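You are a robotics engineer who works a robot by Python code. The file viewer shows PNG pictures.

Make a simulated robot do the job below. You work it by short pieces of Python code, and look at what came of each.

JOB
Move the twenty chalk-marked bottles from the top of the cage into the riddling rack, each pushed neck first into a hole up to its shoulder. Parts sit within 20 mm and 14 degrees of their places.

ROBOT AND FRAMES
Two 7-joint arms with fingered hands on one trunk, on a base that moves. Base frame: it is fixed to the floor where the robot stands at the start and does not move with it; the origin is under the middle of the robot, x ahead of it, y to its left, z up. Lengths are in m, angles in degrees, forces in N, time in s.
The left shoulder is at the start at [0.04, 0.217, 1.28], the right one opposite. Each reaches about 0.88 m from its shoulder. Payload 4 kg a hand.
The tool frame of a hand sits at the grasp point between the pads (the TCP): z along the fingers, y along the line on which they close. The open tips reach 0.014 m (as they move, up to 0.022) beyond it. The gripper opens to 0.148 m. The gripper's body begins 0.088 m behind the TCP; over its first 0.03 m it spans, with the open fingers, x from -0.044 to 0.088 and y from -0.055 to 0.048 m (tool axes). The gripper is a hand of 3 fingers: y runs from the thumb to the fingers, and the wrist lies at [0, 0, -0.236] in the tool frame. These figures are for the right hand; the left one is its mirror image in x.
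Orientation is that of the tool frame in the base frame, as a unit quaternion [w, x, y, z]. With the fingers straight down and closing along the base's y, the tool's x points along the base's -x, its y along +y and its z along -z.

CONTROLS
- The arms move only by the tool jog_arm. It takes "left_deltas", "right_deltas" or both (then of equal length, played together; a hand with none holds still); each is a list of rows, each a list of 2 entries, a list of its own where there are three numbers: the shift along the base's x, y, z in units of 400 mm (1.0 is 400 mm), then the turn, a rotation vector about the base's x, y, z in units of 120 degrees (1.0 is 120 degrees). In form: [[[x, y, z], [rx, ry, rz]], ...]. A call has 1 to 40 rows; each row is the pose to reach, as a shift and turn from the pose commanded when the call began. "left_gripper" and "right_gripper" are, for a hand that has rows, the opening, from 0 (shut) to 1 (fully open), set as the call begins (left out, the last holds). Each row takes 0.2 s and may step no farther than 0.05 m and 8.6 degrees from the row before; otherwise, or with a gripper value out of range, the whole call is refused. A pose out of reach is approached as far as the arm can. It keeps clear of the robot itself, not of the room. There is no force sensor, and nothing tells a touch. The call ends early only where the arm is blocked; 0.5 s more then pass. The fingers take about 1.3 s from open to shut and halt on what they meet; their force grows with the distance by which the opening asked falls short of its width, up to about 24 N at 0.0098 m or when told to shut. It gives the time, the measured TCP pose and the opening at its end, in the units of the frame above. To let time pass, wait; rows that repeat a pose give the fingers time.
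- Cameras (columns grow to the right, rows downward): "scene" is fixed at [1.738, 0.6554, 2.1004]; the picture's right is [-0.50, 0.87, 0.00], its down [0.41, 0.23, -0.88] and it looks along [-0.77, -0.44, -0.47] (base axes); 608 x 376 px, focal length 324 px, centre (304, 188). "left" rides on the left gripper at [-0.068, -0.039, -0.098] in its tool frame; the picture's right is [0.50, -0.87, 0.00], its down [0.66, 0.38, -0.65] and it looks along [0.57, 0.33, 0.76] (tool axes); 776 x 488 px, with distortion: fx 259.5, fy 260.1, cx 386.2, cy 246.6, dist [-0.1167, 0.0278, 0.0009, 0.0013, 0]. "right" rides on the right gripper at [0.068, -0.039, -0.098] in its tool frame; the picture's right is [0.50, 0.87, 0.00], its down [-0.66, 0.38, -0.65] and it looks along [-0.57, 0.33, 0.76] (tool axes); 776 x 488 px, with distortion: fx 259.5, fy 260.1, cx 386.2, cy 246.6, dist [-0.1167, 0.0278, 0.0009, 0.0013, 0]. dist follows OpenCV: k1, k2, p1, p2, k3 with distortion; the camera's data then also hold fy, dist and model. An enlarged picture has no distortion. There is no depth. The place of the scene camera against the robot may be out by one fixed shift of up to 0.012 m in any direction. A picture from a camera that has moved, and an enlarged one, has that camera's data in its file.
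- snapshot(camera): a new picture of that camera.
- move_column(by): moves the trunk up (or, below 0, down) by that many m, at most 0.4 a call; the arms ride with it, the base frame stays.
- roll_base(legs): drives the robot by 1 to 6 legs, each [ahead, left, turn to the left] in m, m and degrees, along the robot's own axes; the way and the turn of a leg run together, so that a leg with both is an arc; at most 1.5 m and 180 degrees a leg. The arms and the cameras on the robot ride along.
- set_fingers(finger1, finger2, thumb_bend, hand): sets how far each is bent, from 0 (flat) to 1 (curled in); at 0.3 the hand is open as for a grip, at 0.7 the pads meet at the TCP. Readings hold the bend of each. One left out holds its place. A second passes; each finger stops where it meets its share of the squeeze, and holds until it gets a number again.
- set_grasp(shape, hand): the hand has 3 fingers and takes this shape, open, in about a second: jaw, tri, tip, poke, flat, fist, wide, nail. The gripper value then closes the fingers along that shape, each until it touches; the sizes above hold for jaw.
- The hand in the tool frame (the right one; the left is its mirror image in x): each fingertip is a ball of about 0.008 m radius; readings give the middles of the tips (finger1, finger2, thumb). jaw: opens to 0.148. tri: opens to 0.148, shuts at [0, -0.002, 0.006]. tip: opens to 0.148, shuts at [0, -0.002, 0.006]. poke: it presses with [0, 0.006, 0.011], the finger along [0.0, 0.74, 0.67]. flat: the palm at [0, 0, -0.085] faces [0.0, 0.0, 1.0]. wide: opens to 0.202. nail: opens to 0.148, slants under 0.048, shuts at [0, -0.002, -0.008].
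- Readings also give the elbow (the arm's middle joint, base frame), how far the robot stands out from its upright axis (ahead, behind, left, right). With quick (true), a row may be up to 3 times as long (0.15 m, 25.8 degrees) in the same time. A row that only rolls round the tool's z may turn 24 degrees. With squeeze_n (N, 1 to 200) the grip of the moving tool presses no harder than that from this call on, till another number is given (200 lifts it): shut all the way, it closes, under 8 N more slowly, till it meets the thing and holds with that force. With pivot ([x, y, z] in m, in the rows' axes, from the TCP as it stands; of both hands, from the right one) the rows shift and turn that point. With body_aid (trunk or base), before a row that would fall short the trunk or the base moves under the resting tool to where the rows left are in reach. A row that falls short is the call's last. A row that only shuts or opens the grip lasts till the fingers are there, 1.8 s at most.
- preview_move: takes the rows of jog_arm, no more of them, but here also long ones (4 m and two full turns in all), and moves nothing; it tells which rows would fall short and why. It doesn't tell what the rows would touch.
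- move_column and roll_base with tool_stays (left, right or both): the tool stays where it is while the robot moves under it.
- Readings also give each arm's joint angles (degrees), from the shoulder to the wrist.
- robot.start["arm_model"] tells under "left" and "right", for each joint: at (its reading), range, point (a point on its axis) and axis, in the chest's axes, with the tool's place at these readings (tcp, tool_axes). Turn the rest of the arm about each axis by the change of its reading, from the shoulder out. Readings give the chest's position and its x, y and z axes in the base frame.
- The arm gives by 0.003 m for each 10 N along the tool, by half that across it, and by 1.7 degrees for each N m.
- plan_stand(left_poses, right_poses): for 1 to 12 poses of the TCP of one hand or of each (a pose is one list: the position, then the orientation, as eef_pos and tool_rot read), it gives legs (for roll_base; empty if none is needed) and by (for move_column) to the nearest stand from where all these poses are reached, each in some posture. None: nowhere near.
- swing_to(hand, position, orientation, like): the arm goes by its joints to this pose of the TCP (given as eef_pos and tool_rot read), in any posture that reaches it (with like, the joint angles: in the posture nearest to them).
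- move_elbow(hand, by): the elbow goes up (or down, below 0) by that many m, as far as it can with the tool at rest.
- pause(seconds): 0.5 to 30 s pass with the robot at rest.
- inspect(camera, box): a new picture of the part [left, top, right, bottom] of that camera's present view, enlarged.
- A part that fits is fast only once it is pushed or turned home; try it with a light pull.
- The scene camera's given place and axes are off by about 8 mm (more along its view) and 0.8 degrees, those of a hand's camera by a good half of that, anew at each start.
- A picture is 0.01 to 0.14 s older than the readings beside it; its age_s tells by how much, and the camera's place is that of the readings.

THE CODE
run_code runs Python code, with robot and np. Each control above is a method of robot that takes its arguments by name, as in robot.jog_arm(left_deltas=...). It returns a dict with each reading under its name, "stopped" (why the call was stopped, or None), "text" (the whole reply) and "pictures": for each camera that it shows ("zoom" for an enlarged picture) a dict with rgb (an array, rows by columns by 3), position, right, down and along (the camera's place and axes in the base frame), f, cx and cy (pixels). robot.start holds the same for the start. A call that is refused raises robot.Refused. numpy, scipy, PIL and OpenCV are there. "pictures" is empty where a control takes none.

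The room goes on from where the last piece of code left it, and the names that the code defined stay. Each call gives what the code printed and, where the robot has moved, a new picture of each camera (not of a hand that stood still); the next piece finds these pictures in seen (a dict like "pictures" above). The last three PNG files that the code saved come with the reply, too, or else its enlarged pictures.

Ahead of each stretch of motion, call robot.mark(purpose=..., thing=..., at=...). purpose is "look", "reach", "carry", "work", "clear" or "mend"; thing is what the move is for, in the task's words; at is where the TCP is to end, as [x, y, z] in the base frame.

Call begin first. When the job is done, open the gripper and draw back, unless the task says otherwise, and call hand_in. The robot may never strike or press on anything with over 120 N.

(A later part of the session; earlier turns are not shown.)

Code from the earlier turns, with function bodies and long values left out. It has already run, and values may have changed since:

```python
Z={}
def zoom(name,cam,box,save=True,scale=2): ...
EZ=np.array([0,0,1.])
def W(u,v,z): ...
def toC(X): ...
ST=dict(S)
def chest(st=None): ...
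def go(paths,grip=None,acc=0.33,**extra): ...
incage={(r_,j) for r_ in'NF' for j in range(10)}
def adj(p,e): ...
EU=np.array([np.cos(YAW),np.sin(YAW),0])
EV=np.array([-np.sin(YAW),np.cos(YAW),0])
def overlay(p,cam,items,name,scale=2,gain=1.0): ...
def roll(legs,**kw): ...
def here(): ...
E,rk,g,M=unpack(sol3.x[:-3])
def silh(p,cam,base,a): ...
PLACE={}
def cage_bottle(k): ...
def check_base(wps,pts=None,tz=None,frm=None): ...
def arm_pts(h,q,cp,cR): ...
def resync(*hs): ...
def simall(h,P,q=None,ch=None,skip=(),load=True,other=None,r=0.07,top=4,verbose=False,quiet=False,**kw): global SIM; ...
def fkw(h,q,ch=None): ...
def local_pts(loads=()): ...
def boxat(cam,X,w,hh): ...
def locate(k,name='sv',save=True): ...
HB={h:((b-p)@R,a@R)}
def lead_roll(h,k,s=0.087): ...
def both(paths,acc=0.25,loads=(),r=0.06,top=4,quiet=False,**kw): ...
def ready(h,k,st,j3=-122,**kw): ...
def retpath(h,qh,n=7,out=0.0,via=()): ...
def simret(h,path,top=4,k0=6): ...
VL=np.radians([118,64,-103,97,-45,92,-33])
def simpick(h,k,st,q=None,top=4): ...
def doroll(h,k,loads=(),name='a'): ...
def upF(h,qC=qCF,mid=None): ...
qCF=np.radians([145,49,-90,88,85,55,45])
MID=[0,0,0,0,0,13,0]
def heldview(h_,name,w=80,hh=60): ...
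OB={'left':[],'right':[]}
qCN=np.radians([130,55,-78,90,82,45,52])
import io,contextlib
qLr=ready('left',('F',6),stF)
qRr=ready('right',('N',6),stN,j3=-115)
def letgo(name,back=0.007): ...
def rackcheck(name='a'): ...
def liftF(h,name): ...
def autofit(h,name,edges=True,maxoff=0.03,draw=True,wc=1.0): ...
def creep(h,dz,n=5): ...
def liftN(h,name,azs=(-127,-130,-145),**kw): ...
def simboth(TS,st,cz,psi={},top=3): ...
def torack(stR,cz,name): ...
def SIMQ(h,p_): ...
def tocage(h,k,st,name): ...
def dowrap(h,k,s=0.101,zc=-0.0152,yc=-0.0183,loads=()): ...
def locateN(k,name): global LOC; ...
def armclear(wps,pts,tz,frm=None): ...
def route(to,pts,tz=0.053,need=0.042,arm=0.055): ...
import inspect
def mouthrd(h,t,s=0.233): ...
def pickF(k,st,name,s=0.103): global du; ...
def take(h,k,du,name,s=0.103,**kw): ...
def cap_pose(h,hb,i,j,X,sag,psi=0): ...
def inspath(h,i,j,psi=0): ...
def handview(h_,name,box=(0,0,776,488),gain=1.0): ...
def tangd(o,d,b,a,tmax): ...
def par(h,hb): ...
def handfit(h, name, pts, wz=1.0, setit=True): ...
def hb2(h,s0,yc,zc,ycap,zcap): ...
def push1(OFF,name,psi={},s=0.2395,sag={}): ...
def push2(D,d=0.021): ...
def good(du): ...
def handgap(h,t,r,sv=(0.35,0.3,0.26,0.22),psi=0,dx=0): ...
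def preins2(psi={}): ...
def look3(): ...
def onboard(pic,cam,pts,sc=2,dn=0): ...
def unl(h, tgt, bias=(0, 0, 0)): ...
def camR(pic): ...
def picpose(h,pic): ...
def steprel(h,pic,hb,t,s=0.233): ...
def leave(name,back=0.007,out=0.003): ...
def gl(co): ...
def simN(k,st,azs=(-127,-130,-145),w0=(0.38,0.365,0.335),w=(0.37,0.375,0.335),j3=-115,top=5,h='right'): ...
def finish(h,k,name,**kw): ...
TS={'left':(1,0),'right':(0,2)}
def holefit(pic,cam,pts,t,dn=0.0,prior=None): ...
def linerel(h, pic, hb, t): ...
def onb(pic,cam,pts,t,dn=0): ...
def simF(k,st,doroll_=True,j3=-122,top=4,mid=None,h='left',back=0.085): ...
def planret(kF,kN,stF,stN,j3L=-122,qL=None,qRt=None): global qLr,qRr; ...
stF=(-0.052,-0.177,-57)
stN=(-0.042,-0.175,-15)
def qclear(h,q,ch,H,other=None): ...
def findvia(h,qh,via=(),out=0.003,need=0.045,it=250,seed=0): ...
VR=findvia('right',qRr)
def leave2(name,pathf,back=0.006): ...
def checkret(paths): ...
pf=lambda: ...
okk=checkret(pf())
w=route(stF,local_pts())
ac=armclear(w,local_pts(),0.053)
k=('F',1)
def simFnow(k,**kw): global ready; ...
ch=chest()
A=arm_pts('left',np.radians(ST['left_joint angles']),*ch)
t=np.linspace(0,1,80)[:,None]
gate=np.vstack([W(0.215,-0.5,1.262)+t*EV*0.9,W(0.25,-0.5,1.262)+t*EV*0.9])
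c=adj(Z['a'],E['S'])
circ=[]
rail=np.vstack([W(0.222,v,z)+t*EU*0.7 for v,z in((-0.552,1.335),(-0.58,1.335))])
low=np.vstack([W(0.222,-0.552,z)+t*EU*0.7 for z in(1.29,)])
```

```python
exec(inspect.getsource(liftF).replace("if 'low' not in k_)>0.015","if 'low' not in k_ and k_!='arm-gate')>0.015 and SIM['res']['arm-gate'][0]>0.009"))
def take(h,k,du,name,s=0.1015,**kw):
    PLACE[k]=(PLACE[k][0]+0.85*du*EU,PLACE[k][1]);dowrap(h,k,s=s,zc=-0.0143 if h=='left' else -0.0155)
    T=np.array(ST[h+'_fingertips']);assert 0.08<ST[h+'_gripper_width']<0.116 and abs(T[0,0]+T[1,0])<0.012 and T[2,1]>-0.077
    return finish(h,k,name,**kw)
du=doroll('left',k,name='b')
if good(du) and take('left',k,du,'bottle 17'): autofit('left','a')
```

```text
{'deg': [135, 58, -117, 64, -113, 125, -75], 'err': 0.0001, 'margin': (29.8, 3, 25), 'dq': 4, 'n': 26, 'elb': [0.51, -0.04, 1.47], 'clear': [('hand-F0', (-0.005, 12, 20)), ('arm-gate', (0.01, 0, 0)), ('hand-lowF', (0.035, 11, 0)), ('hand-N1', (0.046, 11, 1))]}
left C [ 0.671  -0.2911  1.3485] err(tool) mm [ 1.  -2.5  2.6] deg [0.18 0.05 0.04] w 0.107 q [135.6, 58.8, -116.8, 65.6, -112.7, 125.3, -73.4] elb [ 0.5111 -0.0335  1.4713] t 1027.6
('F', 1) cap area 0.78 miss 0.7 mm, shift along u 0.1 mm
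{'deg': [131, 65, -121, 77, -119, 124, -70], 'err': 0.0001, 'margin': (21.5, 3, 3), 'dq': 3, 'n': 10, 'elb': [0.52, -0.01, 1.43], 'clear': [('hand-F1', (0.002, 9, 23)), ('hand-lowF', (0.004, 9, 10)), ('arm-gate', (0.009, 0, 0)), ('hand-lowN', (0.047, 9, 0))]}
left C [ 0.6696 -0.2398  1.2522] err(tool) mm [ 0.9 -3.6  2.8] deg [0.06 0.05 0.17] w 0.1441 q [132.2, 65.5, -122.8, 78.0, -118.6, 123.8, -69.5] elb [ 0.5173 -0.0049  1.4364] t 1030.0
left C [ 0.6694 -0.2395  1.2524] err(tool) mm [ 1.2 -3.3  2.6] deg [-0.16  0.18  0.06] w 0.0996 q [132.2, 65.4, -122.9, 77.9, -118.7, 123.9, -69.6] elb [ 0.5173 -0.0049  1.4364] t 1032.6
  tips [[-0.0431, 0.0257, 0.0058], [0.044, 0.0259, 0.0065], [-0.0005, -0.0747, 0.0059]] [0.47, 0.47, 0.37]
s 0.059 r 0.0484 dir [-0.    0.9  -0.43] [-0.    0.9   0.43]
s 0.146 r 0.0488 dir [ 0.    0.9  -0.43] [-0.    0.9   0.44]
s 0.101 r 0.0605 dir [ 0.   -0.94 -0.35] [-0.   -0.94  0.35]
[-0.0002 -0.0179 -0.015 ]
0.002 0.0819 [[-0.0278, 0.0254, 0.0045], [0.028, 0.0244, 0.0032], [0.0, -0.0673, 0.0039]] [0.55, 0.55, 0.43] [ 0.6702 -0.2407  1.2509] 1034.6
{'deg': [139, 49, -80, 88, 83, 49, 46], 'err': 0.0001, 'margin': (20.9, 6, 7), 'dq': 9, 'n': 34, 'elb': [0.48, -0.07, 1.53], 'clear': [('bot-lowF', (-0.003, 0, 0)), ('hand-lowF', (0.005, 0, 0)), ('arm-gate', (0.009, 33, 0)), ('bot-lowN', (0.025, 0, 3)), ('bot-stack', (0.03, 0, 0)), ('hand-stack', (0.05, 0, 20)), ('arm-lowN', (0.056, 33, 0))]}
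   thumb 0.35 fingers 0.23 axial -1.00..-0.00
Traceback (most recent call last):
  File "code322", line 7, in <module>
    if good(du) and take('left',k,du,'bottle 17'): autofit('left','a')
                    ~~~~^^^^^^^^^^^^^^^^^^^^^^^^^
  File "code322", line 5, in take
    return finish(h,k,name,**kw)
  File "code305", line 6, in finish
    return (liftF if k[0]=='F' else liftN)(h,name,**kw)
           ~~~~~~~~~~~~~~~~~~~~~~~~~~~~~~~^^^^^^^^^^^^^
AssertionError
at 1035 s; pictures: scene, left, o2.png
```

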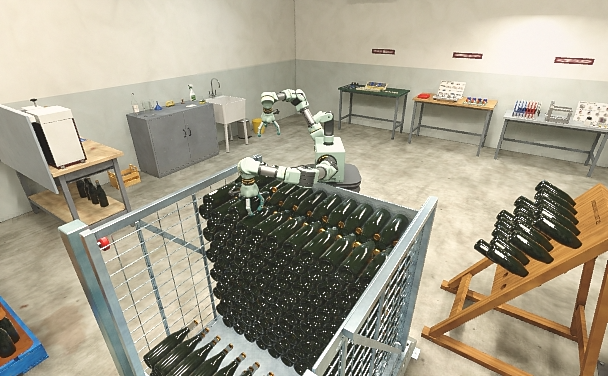

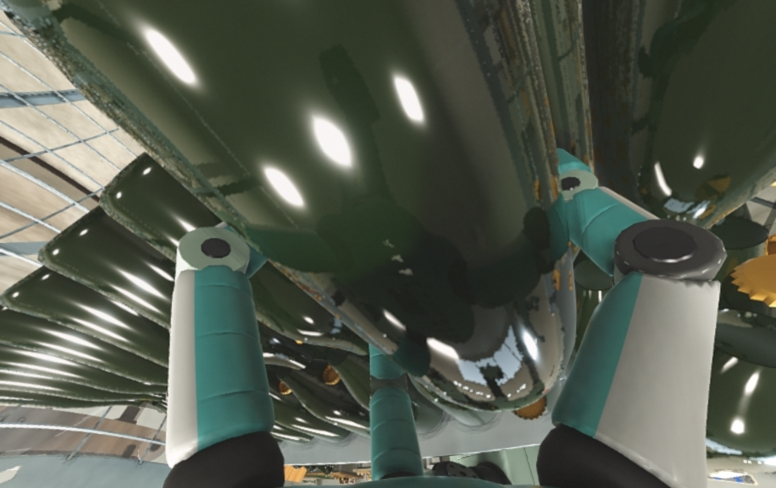

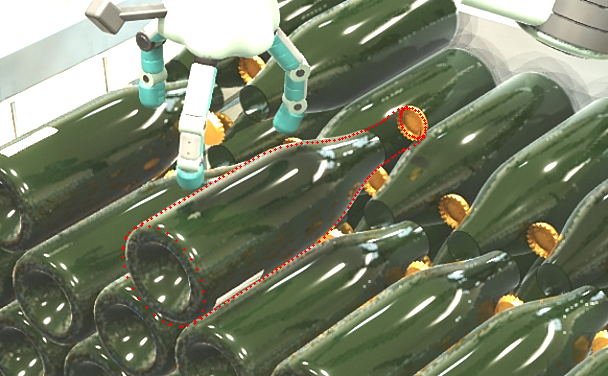

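```python
def liftF2(h,name,wp=None,gate=0.007):
    wp=upF(h,qCF,MID) if wp is None else wp
    robot.mark(purpose='carry',thing=name,at=[float(x) for x in wp[-1][0]])
    assert 0.07<ST[h+'_gripper_width']<0.093
    both({h:wp},acc=0.25,loads=(h,),r=0.05,top=7)
    assert SIM['margin'][0]>12 and min(v[0] for k_,v in SIM['res'].items() if 'low' not in k_ and k_ not in('arm-gate','bot-N0'))>0.015 and SIM['res']['arm-gate'][0]>gate
    r=go({h:wp},acc=0.25);print(ST[h+'_fingertips'])
    with contextlib.redirect_stdout(io.StringIO()): heldview(h,'a')
    return True
if liftF2('left','bottle 17'): autofit('left','a')
```

```text
{'deg': [139, 49, -80, 88, 83, 49, 46], 'err': 0.0001, 'margin': (20.9, 6, 7), 'dq': 9, 'n': 34, 'elb': [0.48, -0.07, 1.53], 'clear': [('bot-lowF', (-0.003, 0, 0)), ('hand-lowF', (0.005, 0, 0)), ('arm-gate', (0.009, 33, 0)), ('bot-lowN', (0.025, 0, 3)), ('bot-stack', (0.03, 0, 0)), ('hand-stack', (0.05, 0, 20)), ('arm-lowN', (0.056, 33, 0))]}
   thumb 0.35 fingers 0.23 axial -1.00..-0.00
left C [ 0.3303 -0.2446  1.9561] err(tool) mm [ 0.8 -1.8 -1.8] deg [-0.04  0.03  0.08] w 0.0785 q [141.4, 49.2, -82.9, 88.0, 83.7, 49.8, 46.8] elb [ 0.4755 -0.0599  1.5407] t 1042.6
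[[-0.0242, 0.024, 0.0044], [0.0252, 0.0237, 0.0037], [-0.0001, -0.0676, 0.0028]]
left cap 0.35 edges 15
left s0 0.1021 yc,zc [-0.0192 -0.0193] tilt y,z [-1.9  0.6] cap [ 0.2148 -0.0264 -0.0169] rms 0.4
at 1043 s; pictures: scene, left, oa.png
```

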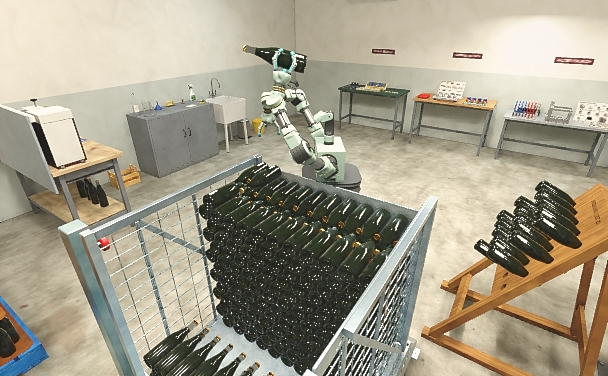

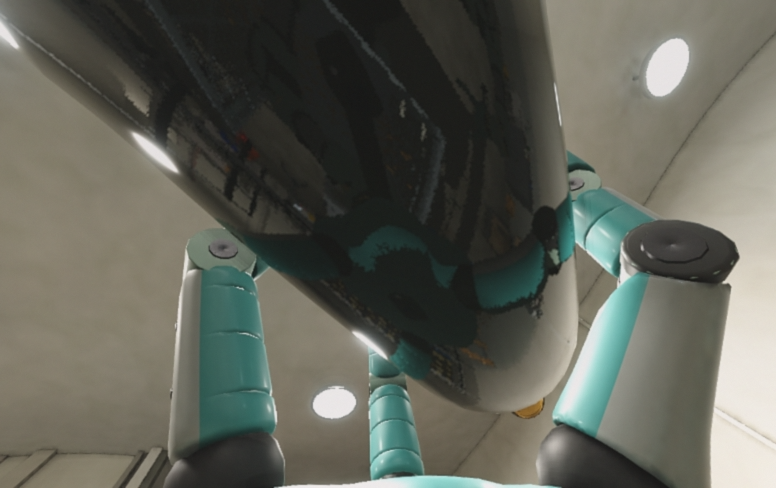

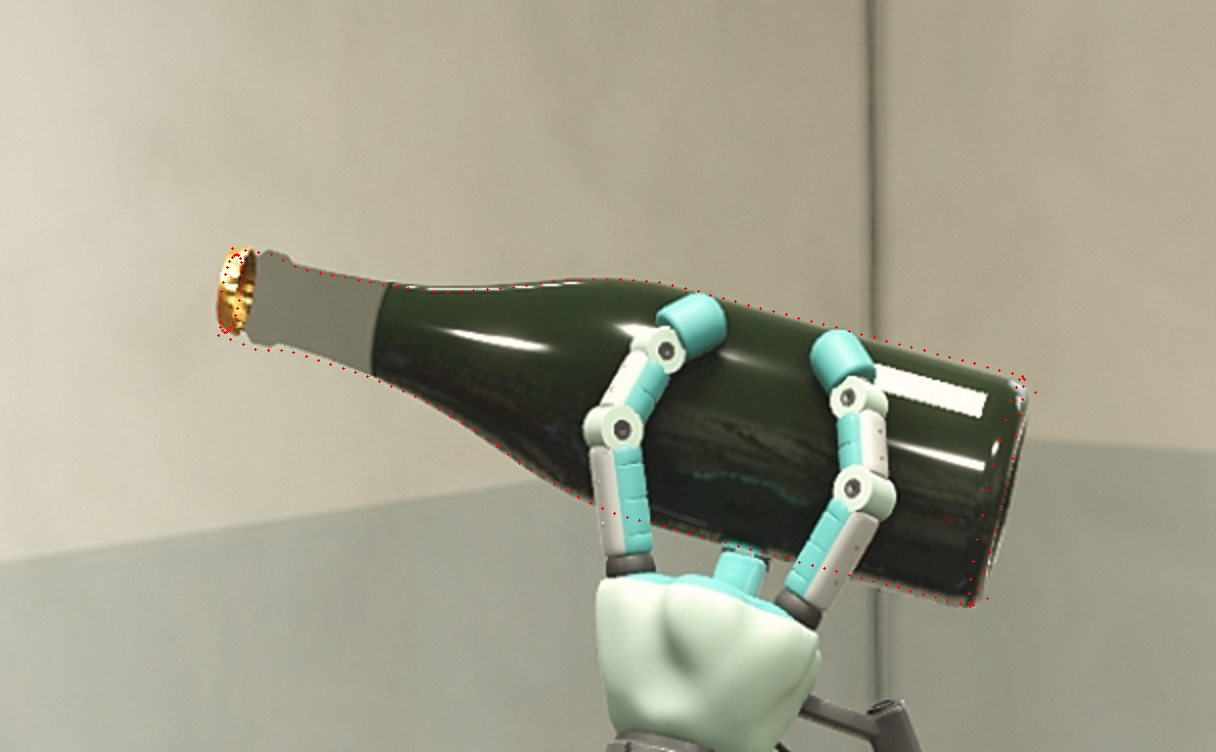

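```python
h='right';k=('N',1);name='bottle 18';stN=(-0.044,-0.175,-14)
legs=check_base([(-0.042,-0.172,-47),stN],local_pts(('left',)));print(np.round(legs,3))
robot.mark(purpose='reach',thing=name,at=[float(x) for x in lead_roll(h,k)[0][-1][0]])
r=roll(legs);print(here());resync();simpick(h,k,here())
du=locate(k,'b',save=False)
app,rl=lead_roll(h,k);both({h:app+rl},acc=0.15,r=0.061,skip=(k,),top=5)
```

```text
base path [('column-gate', (0.013, 0)), ('gate', (0.013, 0)), ('outR', (0.049, 23)), ('lowN', (0.06, 0)), ('railR', (0.079, 16))]
[[-0.01  -0.017  7.884]
 [-0.    -0.004 33.   ]]
base (array([-0.044 , -0.1726]), np.float64(-13.851296315775208)) [-0.0615, -0.1714, -17.7] out [0.492, 0.276, 0.546, 0.42] t 1045.4
(np.float64(-0.04399055580309069), np.float64(-0.1725558949647657), np.float64(-13.851296315775208))
(np.float64(-0.04399055580309069), np.float64(-0.1725558949647657), np.float64(-13.851296315775208)) margins [24, 37, 26, 38, 66, 44, 44] end [122, 15, -103, 103, -89, 96, 128] [('body', 0.081), ('railR', 0.107), ('N0', 0.142), ('gate', 0.162)]
('N', 1) cap area 0.85 miss 0.5 mm, shift along u -3.5 mm
{'deg': [137, 14, -108, 96, -89, 114, 110], 'err': 0.0001, 'margin': (19.6, 1, 0), 'dq': 5, 'n': 24, 'elb': [0.17, -0.51, 1.59], 'clear': [('hand-N0', (-0.005, 10, 20)), ('hand-railR', (0.01, 7, 21)), ('hand-gate', (0.033, 10, 0)), ('hand-lowN', (0.035, 10, 0)), ('hand-F0', (0.046, 9, 11))]}
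at 1045 s; pictures: scene, right, left, 857_zoom.png
```

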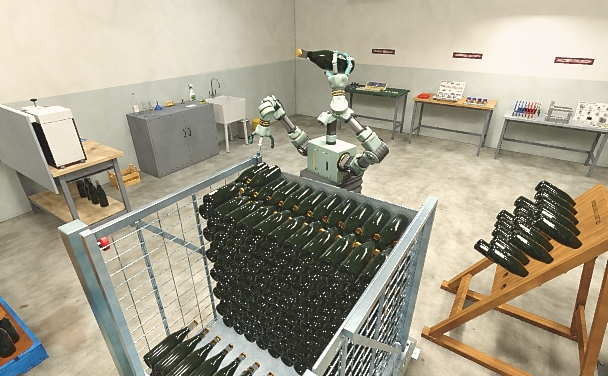

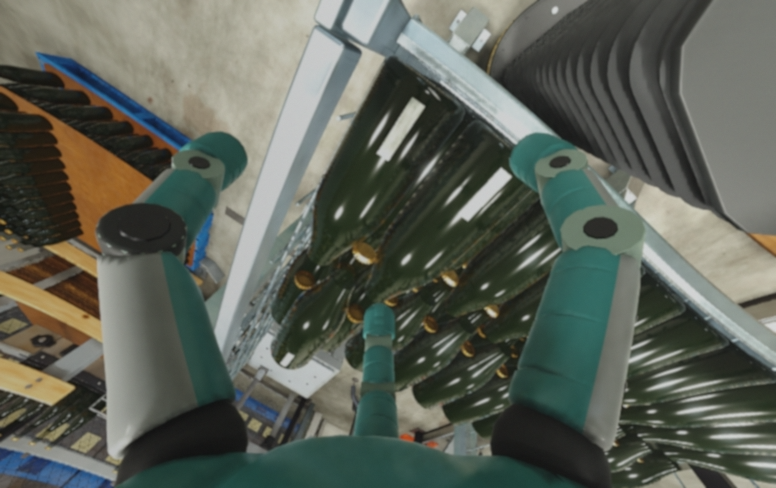

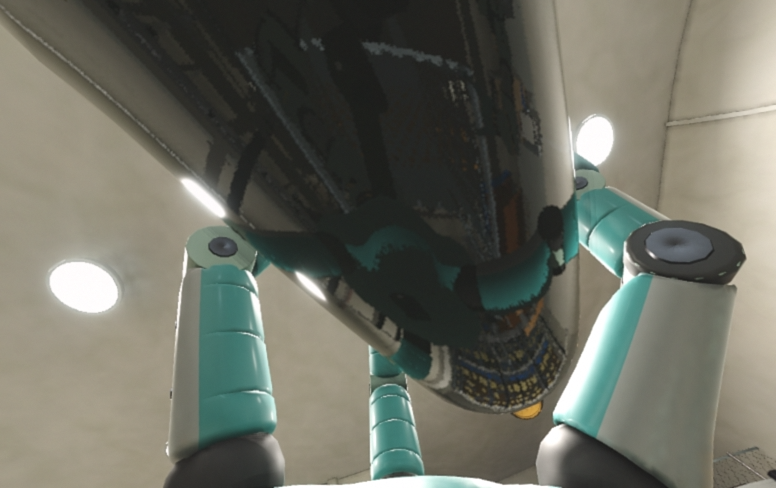

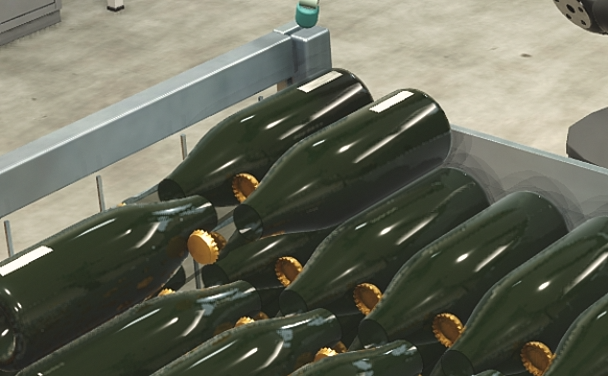

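```python
du1=doroll('right',k,name='b');L1=LOC;du2=locateN(k,'b');print(du1,L1,du2,LOC)
```

```text
{'deg': [137, 14, -108, 96, -89, 114, 110], 'err': 0.0001, 'margin': (19.6, 1, 0), 'dq': 5, 'n': 24, 'elb': [0.17, -0.51, 1.59], 'clear': [('hand-N0', (-0.005, 10, 20)), ('hand-railR', (0.01, 7, 21)), ('hand-gate', (0.033, 10, 0)), ('hand-lowN', (0.035, 10, 0))]}
right C [ 0.3389 -0.3357  1.3523] err(tool) mm [ 2.1 -0.7 -1.7] deg [-0.16  0.28 -0.1 ] w 0.1079 q [137.6, 14.3, -107.8, 96.3, -88.9, 114.8, 110.0] elb [ 0.167  -0.5119  1.597 ] t 1051.7
('N', 1) cap area 0.72 miss 0.6 mm, shift along u 9.7 mm
('N', 1) face [194.3 255.6] area 0.53 miss 0.8 du 7.1
0.00970886430136158 (np.float64(0.715995789604741), np.float64(0.5756996048230743)) 0.007100959174841906 (np.float64(0.5326529850165127), np.float64(0.7854616503968875))
at 1052 s; pictures: scene, right, o2.png
```

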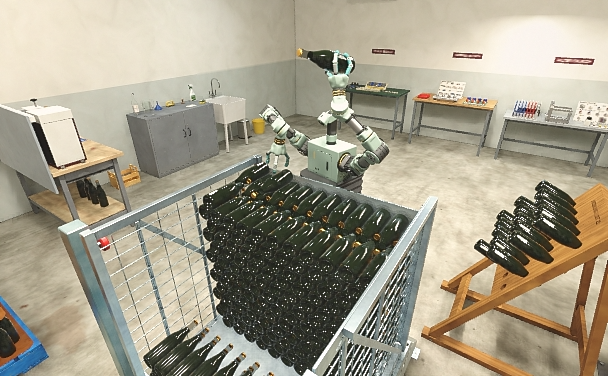

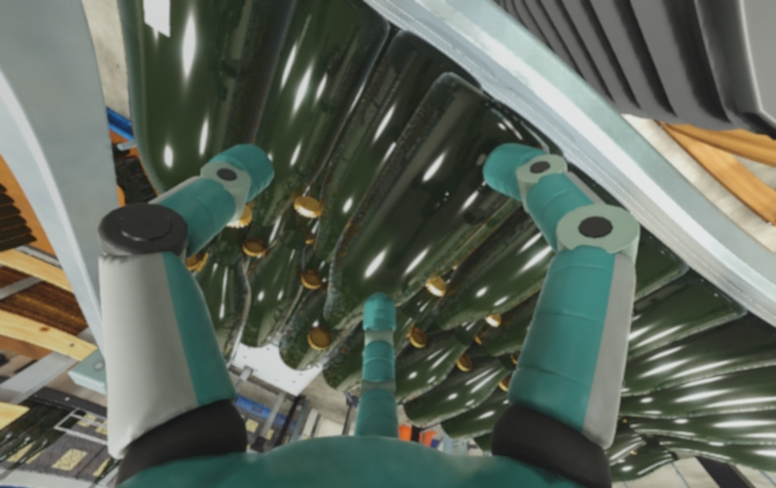

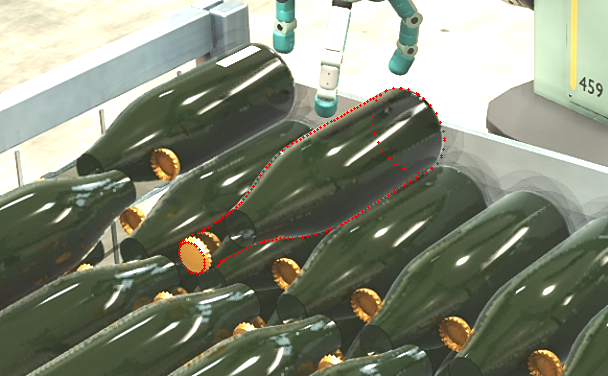

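```python
print(take('right',k,0.009,'bottle 18',s=0.102))
```

```text
{'deg': [122, 15, -103, 100, -90, 97, 126], 'err': 0.0, 'margin': (33.7, 1, 0), 'dq': 3, 'n': 10, 'elb': [0.23, -0.53, 1.52], 'clear': [('hand-N1', (0.001, 9, 23)), ('hand-lowN', (0.002, 9, 0)), ('hand-gate', (0.036, 9, 0)), ('hand-lowF', (0.043, 9, 10))]}
right C [ 0.366  -0.2853  1.2514] err(tool) mm [-0.3  0.7 -1.4] deg [-0.17  0.05 -0.08] w 0.1447 q [121.7, 15.1, -102.7, 101.8, -90.5, 97.0, 127.6] elb [ 0.2244 -0.5309  1.5166] t 1055.0
right C [ 0.3634 -0.2868  1.2518] err(tool) mm [ 2.4 -0.8 -1.8] deg [-0.16  0.28  0.03] w 0.104 q [121.9, 14.9, -102.6, 101.3, -90.2, 97.4, 127.2] elb [ 0.2269 -0.534   1.5216] t 1058.4
  tips [[0.0399, 0.0242, 0.0066], [-0.0517, 0.0304, 0.0061], [-0.0003, -0.0771, 0.0044]] [0.49, 0.43, 0.36]
s 0.062 r 0.0476 dir [-0.    0.89 -0.46] [0.   0.89 0.46]
s 0.154 r 0.0528 dir [ 0.    0.91 -0.41] [0.   0.91 0.41]
s 0.102 r 0.0624 dir [-0.   -0.95 -0.32] [-0.   -0.95  0.32]
[-0.0003 -0.0179 -0.0155]
Traceback (most recent call last):
  File "code326", line 1, in <module>
    print(take('right',k,0.009,'bottle 18',s=0.102))
          ~~~~^^^^^^^^^^^^^^^^^^^^^^^^^^^^^^^^^^^^^
  File "code322", line 4, in take
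    T=np.array(ST[h+'_fingertips']);assert 0.08<ST[h+'_gripper_width']<0.116 and abs(T[0,0]+T[1,0])<0.012 and T[2,1]>-0.077
                                           ^^^^^^^^^^^^^^^^^^^^^^^^^^^^^^^^^^^^^^^^^^^^^^^^^^^^^^^^^^^^^^^^^^^^^^^^^^^^^^^^
AssertionError
at 1059 s; pictures: scene, right
```

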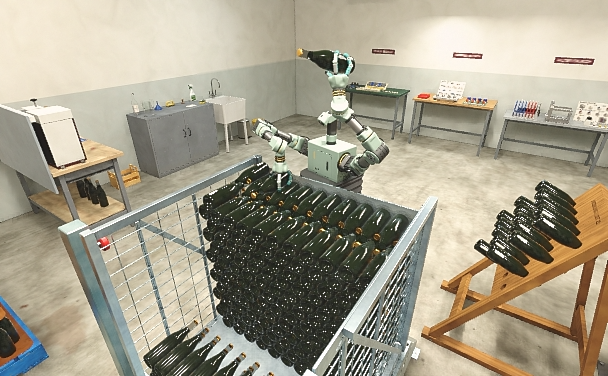

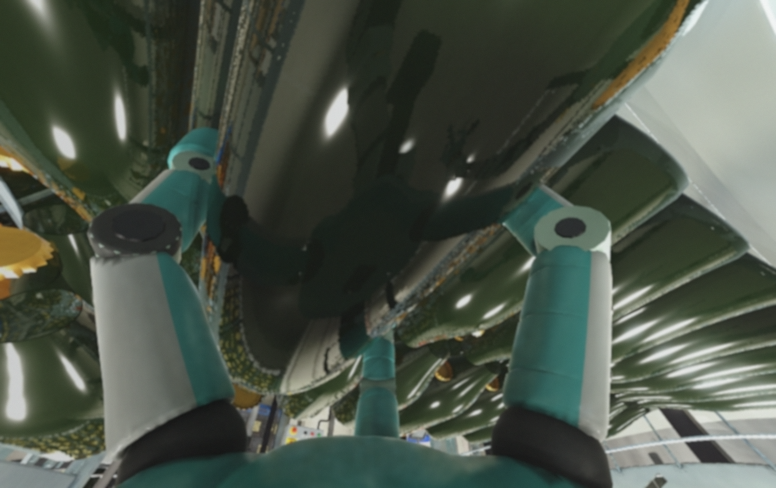

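```python
robot.mark(purpose='carry',thing='bottle 18',at=[float(x) for x in fkw('right',qCN)[0]]);creep('right',0.002,6)
```

```text
0.002 0.0831 [[0.0276, 0.0242, 0.0032], [-0.0324, 0.0258, 0.0047], [0.0004, -0.0695, 0.0042]] [0.56, 0.53, 0.41] [ 0.3643 -0.2894  1.2517] 1060.8
at 1061 s; pictures: scene, right
```

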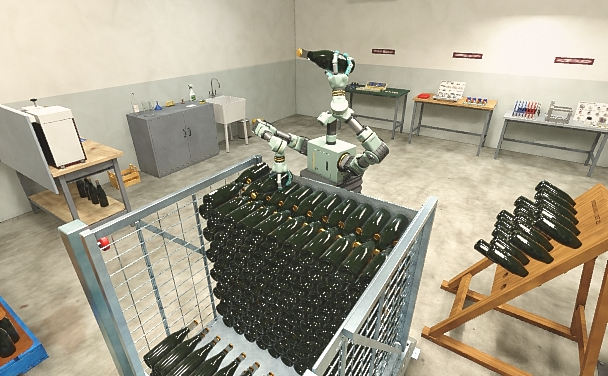

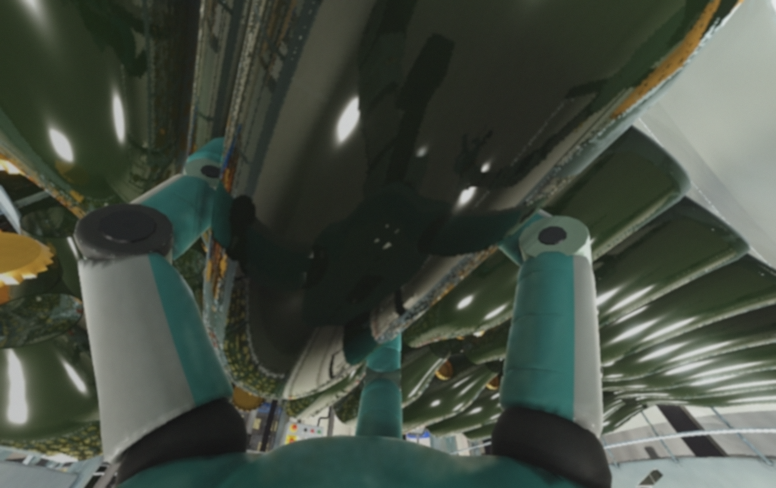

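```python
incage.discard(k);PLACE.pop(k);OB['right']=[]
print(liftN('right','bottle 18'))
```

```text
right C [ 0.3655 -0.2865  1.2743] err(tool) mm [ 2.3 -0.5 -2.3] deg [-0.04  0.27  0.03] w 0.0819 q [124.1, 14.7, -102.0, 99.4, -88.9, 99.8, 124.7] elb [ 0.2188 -0.525   1.5305] t 1062.2
span 0.0932
{'deg': [138, 56, -91, 90, 84, 52, 52], 'err': 0.0, 'margin': (23.5, 6, 14), 'dq': 9, 'n': 35, 'elb': [0.02, -0.7, 1.51], 'clear': [('bot-gate', (0.007, 0, 0)), ('bot-lowN', (0.021, 0, 0)), ('hand-lowN', (0.033, 0, 0)), ('bot-lowF', (0.05, 0, 3)), ('bot-stack', (0.059, 0, 0))]}
   thumb 0.54 fingers 0.00 axial 0.00..0.90
right C [ 0.2204 -0.5379  1.9074] err(tool) mm [ 0.8  1.8 -1.1] deg [ 0.4  -0.32 -0.04] w 0.0755 q [138.3, 56.1, -90.1, 90.8, 84.5, 50.4, 51.0] elb [ 0.0151 -0.708   1.5042] t 1070.0
[[0.0143, 0.0202, -0.0002], [-0.0202, 0.021, 0.0016], [-0.0004, -0.066, 0.004]]
right cap 0.63 edges 3
right s0 0.1017 yc,zc [-0.0212 -0.0279] tilt y,z [-0.5 -1.6] cap [-0.2152 -0.0231 -0.0341] rms 0.1
True
at 1070 s; pictures: scene, right, oa.png
```

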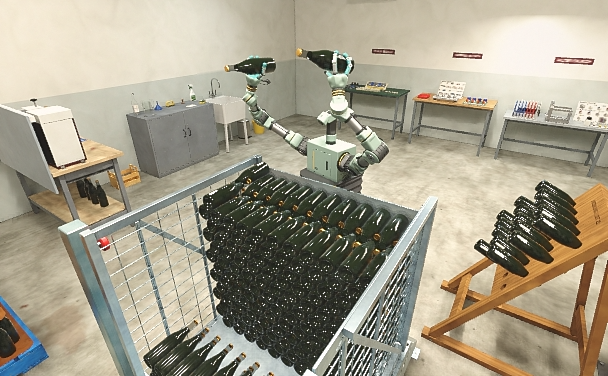

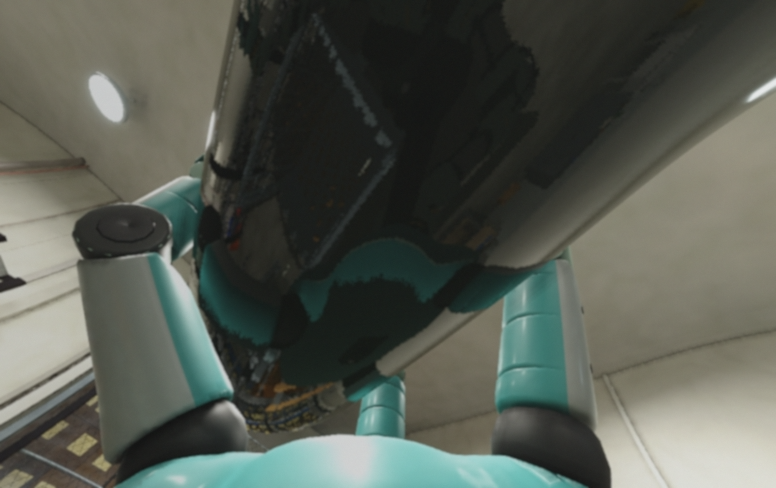

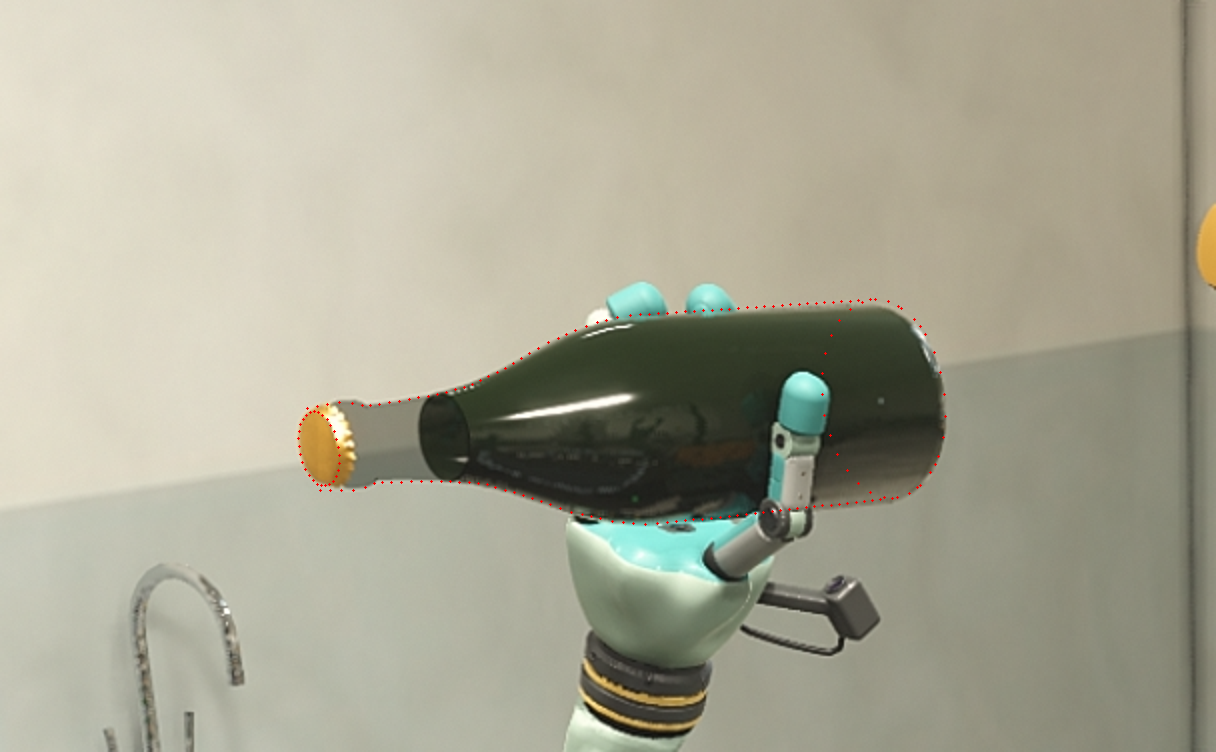

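```python
TS={'left':(0,1),'right':(0,3)};HBl=HB['left'];HB['left']=hb2('left',0.102,-0.016,-0.02,-0.015,-0.017)
for v_ in(0.195,0.21,0.225): simboth(TS,(-0.5,v_,90),0.836)
HB['left']=HBl;stR=(-0.5,0.212,90);torack(stR,0.836,'bottles 17 and 18')
```

```text
(-0.5, 0.195, 90) 0.836 left err 0.0001 m (15.5, 4, 4) seat [59, 9, -99, 36, 53, 123, 20] [('hand-r02', 0.014), ('hand-board', 0.034), ('hand-r11', 0.073)] [(0.038, 'bot-r02'), (0.052, 'bot-r11')]
(-0.5, 0.195, 90) 0.836 right err 0.0001 m (18.7, 4, 4) seat [60, 6, -104, 30, 55, 127, 21] [('hand-r02', 0.017), ('hand-board', 0.034), ('hand-r13', 0.065)] [(0.047, 'bot-r02'), (0.049, 'bot-r13')]
(-0.5, 0.21, 90) 0.836 left err 0.0001 m (13.4, 4, 4) seat [58, 12, -99, 45, 51, 124, 14] [('hand-r02', 0.014), ('hand-board', 0.034), ('hand-r11', 0.073)] [(0.038, 'bot-r02'), (0.051, 'bot-r11')]
(-0.5, 0.21, 90) 0.836 right err 0.0001 m (16.3, 4, 4) seat [60, 11, -103, 41, 51, 129, 13] [('hand-r02', 0.017), ('hand-board', 0.034), ('hand-r13', 0.065)] [(0.047, 'bot-r02'), (0.049, 'bot-r13')]
(-0.5, 0.225, 90) 0.836 left err 0.0001 m (11.2, 4, 4) seat [58, 15, -98, 52, 48, 125, 9] [('hand-r02', 0.014), ('hand-board', 0.034), ('hand-body', 0.065)] [(0.038, 'bot-r02'), (0.051, 'bot-r11')]
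(-0.5, 0.225, 90) 0.836 right err 0.0 m (14.0, 4, 4) seat [60, 14, -102, 48, 48, 130, 8] [('hand-r02', 0.017), ('hand-board', 0.034), ('hand-r13', 0.065)] [(0.047, 'bot-r02'), (0.049, 'bot-r13')]
[[-0.5, 0.21, 90.0]]
base path [('column-gate', (0.034, 0)), ('outL', (0.051, 6)), ('footR', (0.089, 8)), ('outR', (0.107, 0)), ('railR', (0.117, 1))]
base (array([-0.508 ,  0.2162]), np.float64(90.90777830532231)) [-0.4927, 0.2437, 87.1] out [0.426, 0.276, 0.546, 0.569] t 1075.5
trunk [-0.106, 0.399] t 1081.1
trunk [-0.007, 0.498] t 1083.1
(np.float64(-0.5084492624738968), np.float64(0.21341295606009225), np.float64(90.90786441058633))
right cap 0.15 edges 10
right s0 0.0997 yc,zc [-0.0201 -0.03  ] tilt y,z [-0.8 -1.9] cap [-0.2172 -0.0231 -0.0373] rms 1.3
left cap 0.28 edges 15
left s0 0.1008 yc,zc [-0.0204 -0.0197] tilt y,z [-0.3  0.6] cap [ 0.2162 -0.0216 -0.0173] rms 0.8
at 1083 s; pictures: scene, right, left, oa.png, ob.png
```

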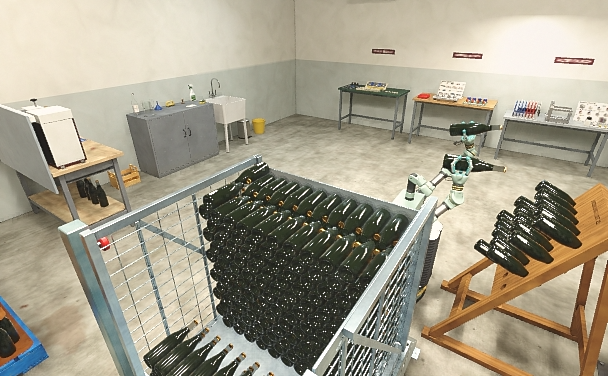

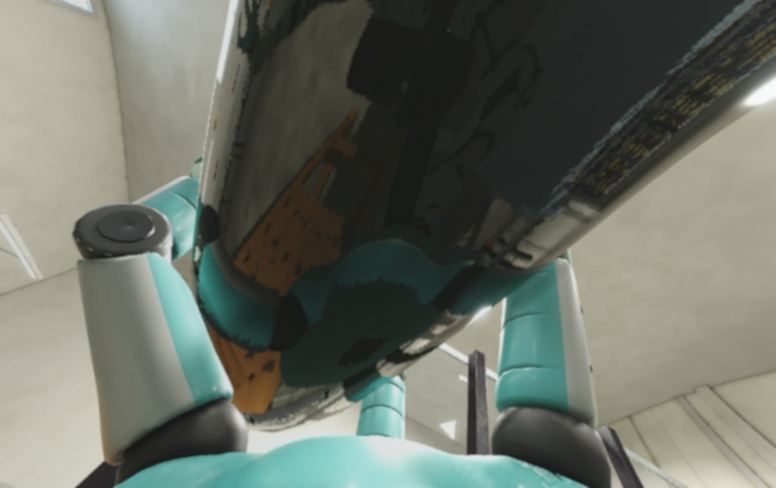

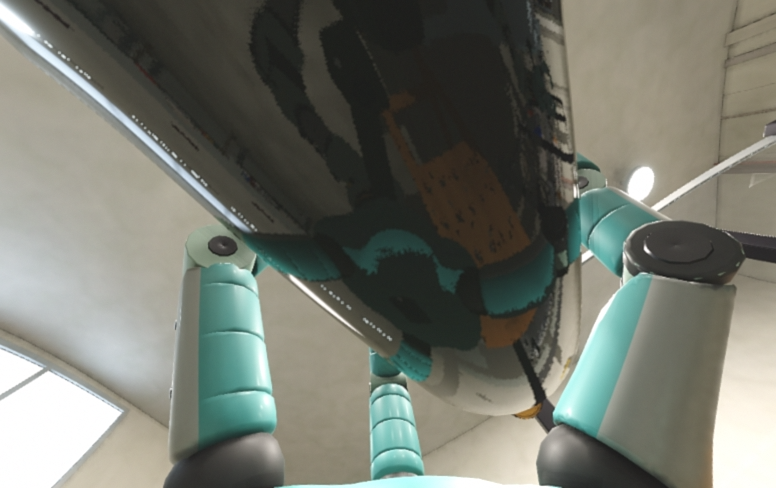

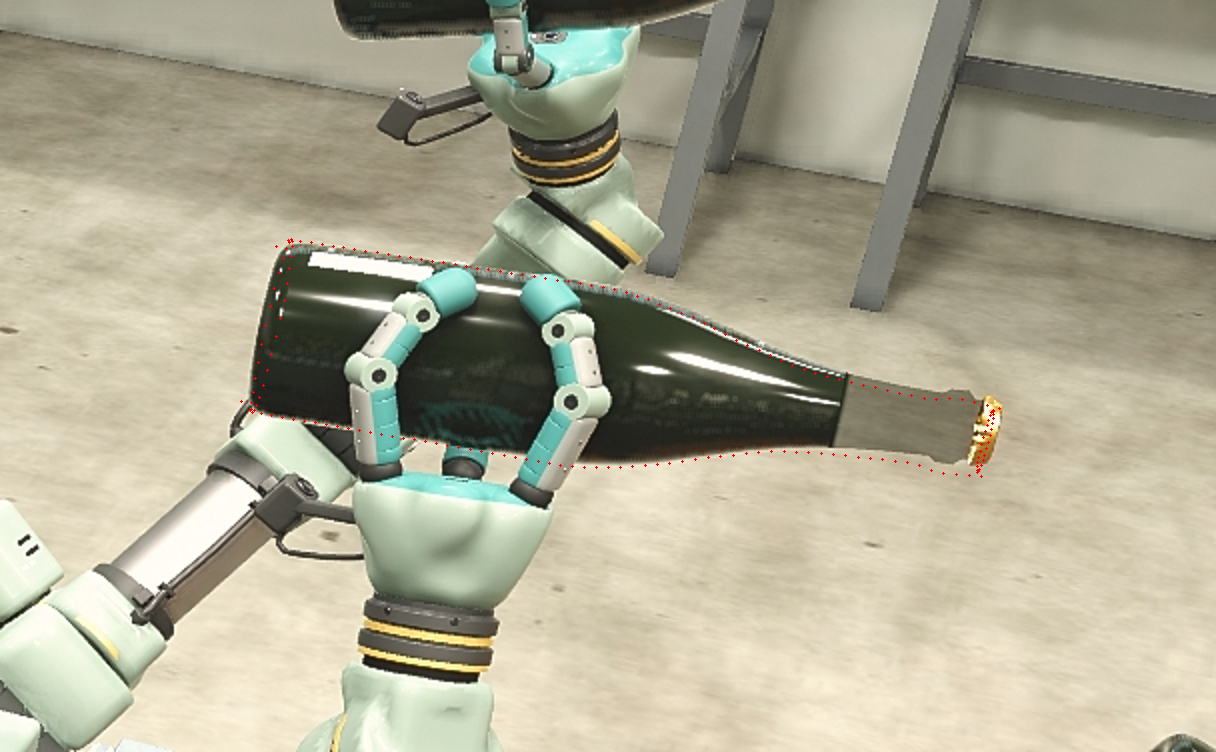

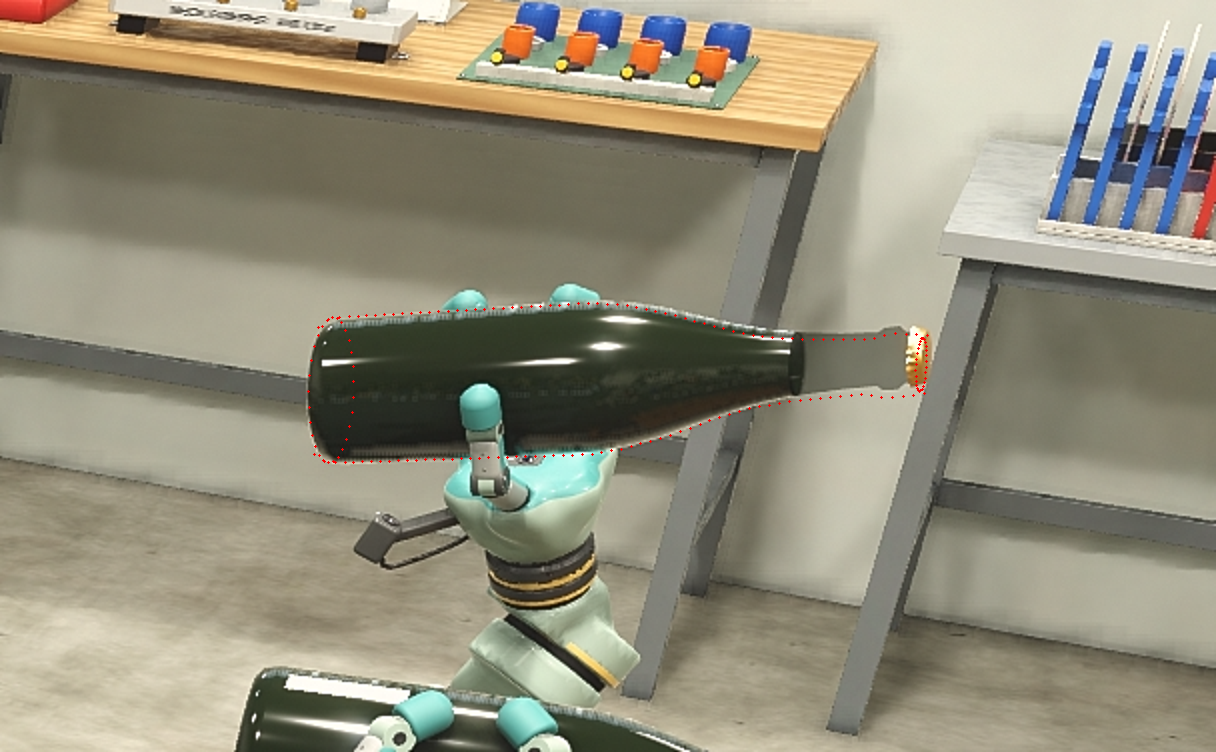

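```python
HB['left']=hb2('left',0.101,-0.0155,-0.0235,-0.0135,-0.013);HB['right']=hb2('right',0.1005,-0.016,-0.029,-0.020,-0.033)
INS={'sg0':44,'up0':0.22,'n0':0.315,'x0':0.08,'sg1':30,'sg2':10,'n1':0.25,'up1':0.03}
robot.mark(purpose='carry',thing='bottles 17 and 18',at=[float(x) for x in inspath('right',*TS['right'])[-1][0]]);preins2()
```

```text
{'deg': [56, 30, -91, 98, 50, 113, -14], 'err': 0.0, 'margin': (17.5, 4, 9), 'dq': 8, 'n': 27, 'elb': [-0.89, 0.52, 0.65], 'clear': [('hand-r02', (0.024, 26, 25)), ('bot-board', (0.026, 26, 7)), ('bot-r02', (0.037, 26, 2))]}
{'deg': [59, 34, -95, 98, 45, 120, -17], 'err': 0.0, 'margin': (21.1, 4, 9), 'dq': 8, 'n': 27, 'elb': [-0.12, 0.53, 0.67], 'clear': [('bot-board', (0.026, 26, 7)), ('hand-r02', (0.029, 26, 25)), ('bot-r02', (0.045, 26, 2))]}
left C [-0.6436  0.7496  0.7775] err(tool) mm [-0.1  4.3  2.4] deg [-0.12  0.2   0.1 ] w 0.0761 q [55.2, 30.8, -89.8, 100.3, 49.9, 110.9, -14.3] elb [-0.8908  0.516   0.6528] t 1090.4
right C [-0.3556  0.7508  0.7807] err(tool) mm [-2.2 -2.3 -0.4] deg [-0.07 -0.08 -0.03] w 0.0753 q [57.4, 34.2, -92.8, 99.0, 44.7, 117.8, -16.7] elb [-0.1165  0.5259  0.6658] t 1090.4
cap vs hole mm (right, up, in) [ -2.6   2.4 -32.1] axis deg [-0.1  1.8]
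cap vs hole mm (right, up, in) [  4.3   0.8 -29.8] axis deg [0.  1.9]
at 1090 s; pictures: scene, right, left, oa.png, od.png, oe.png
```

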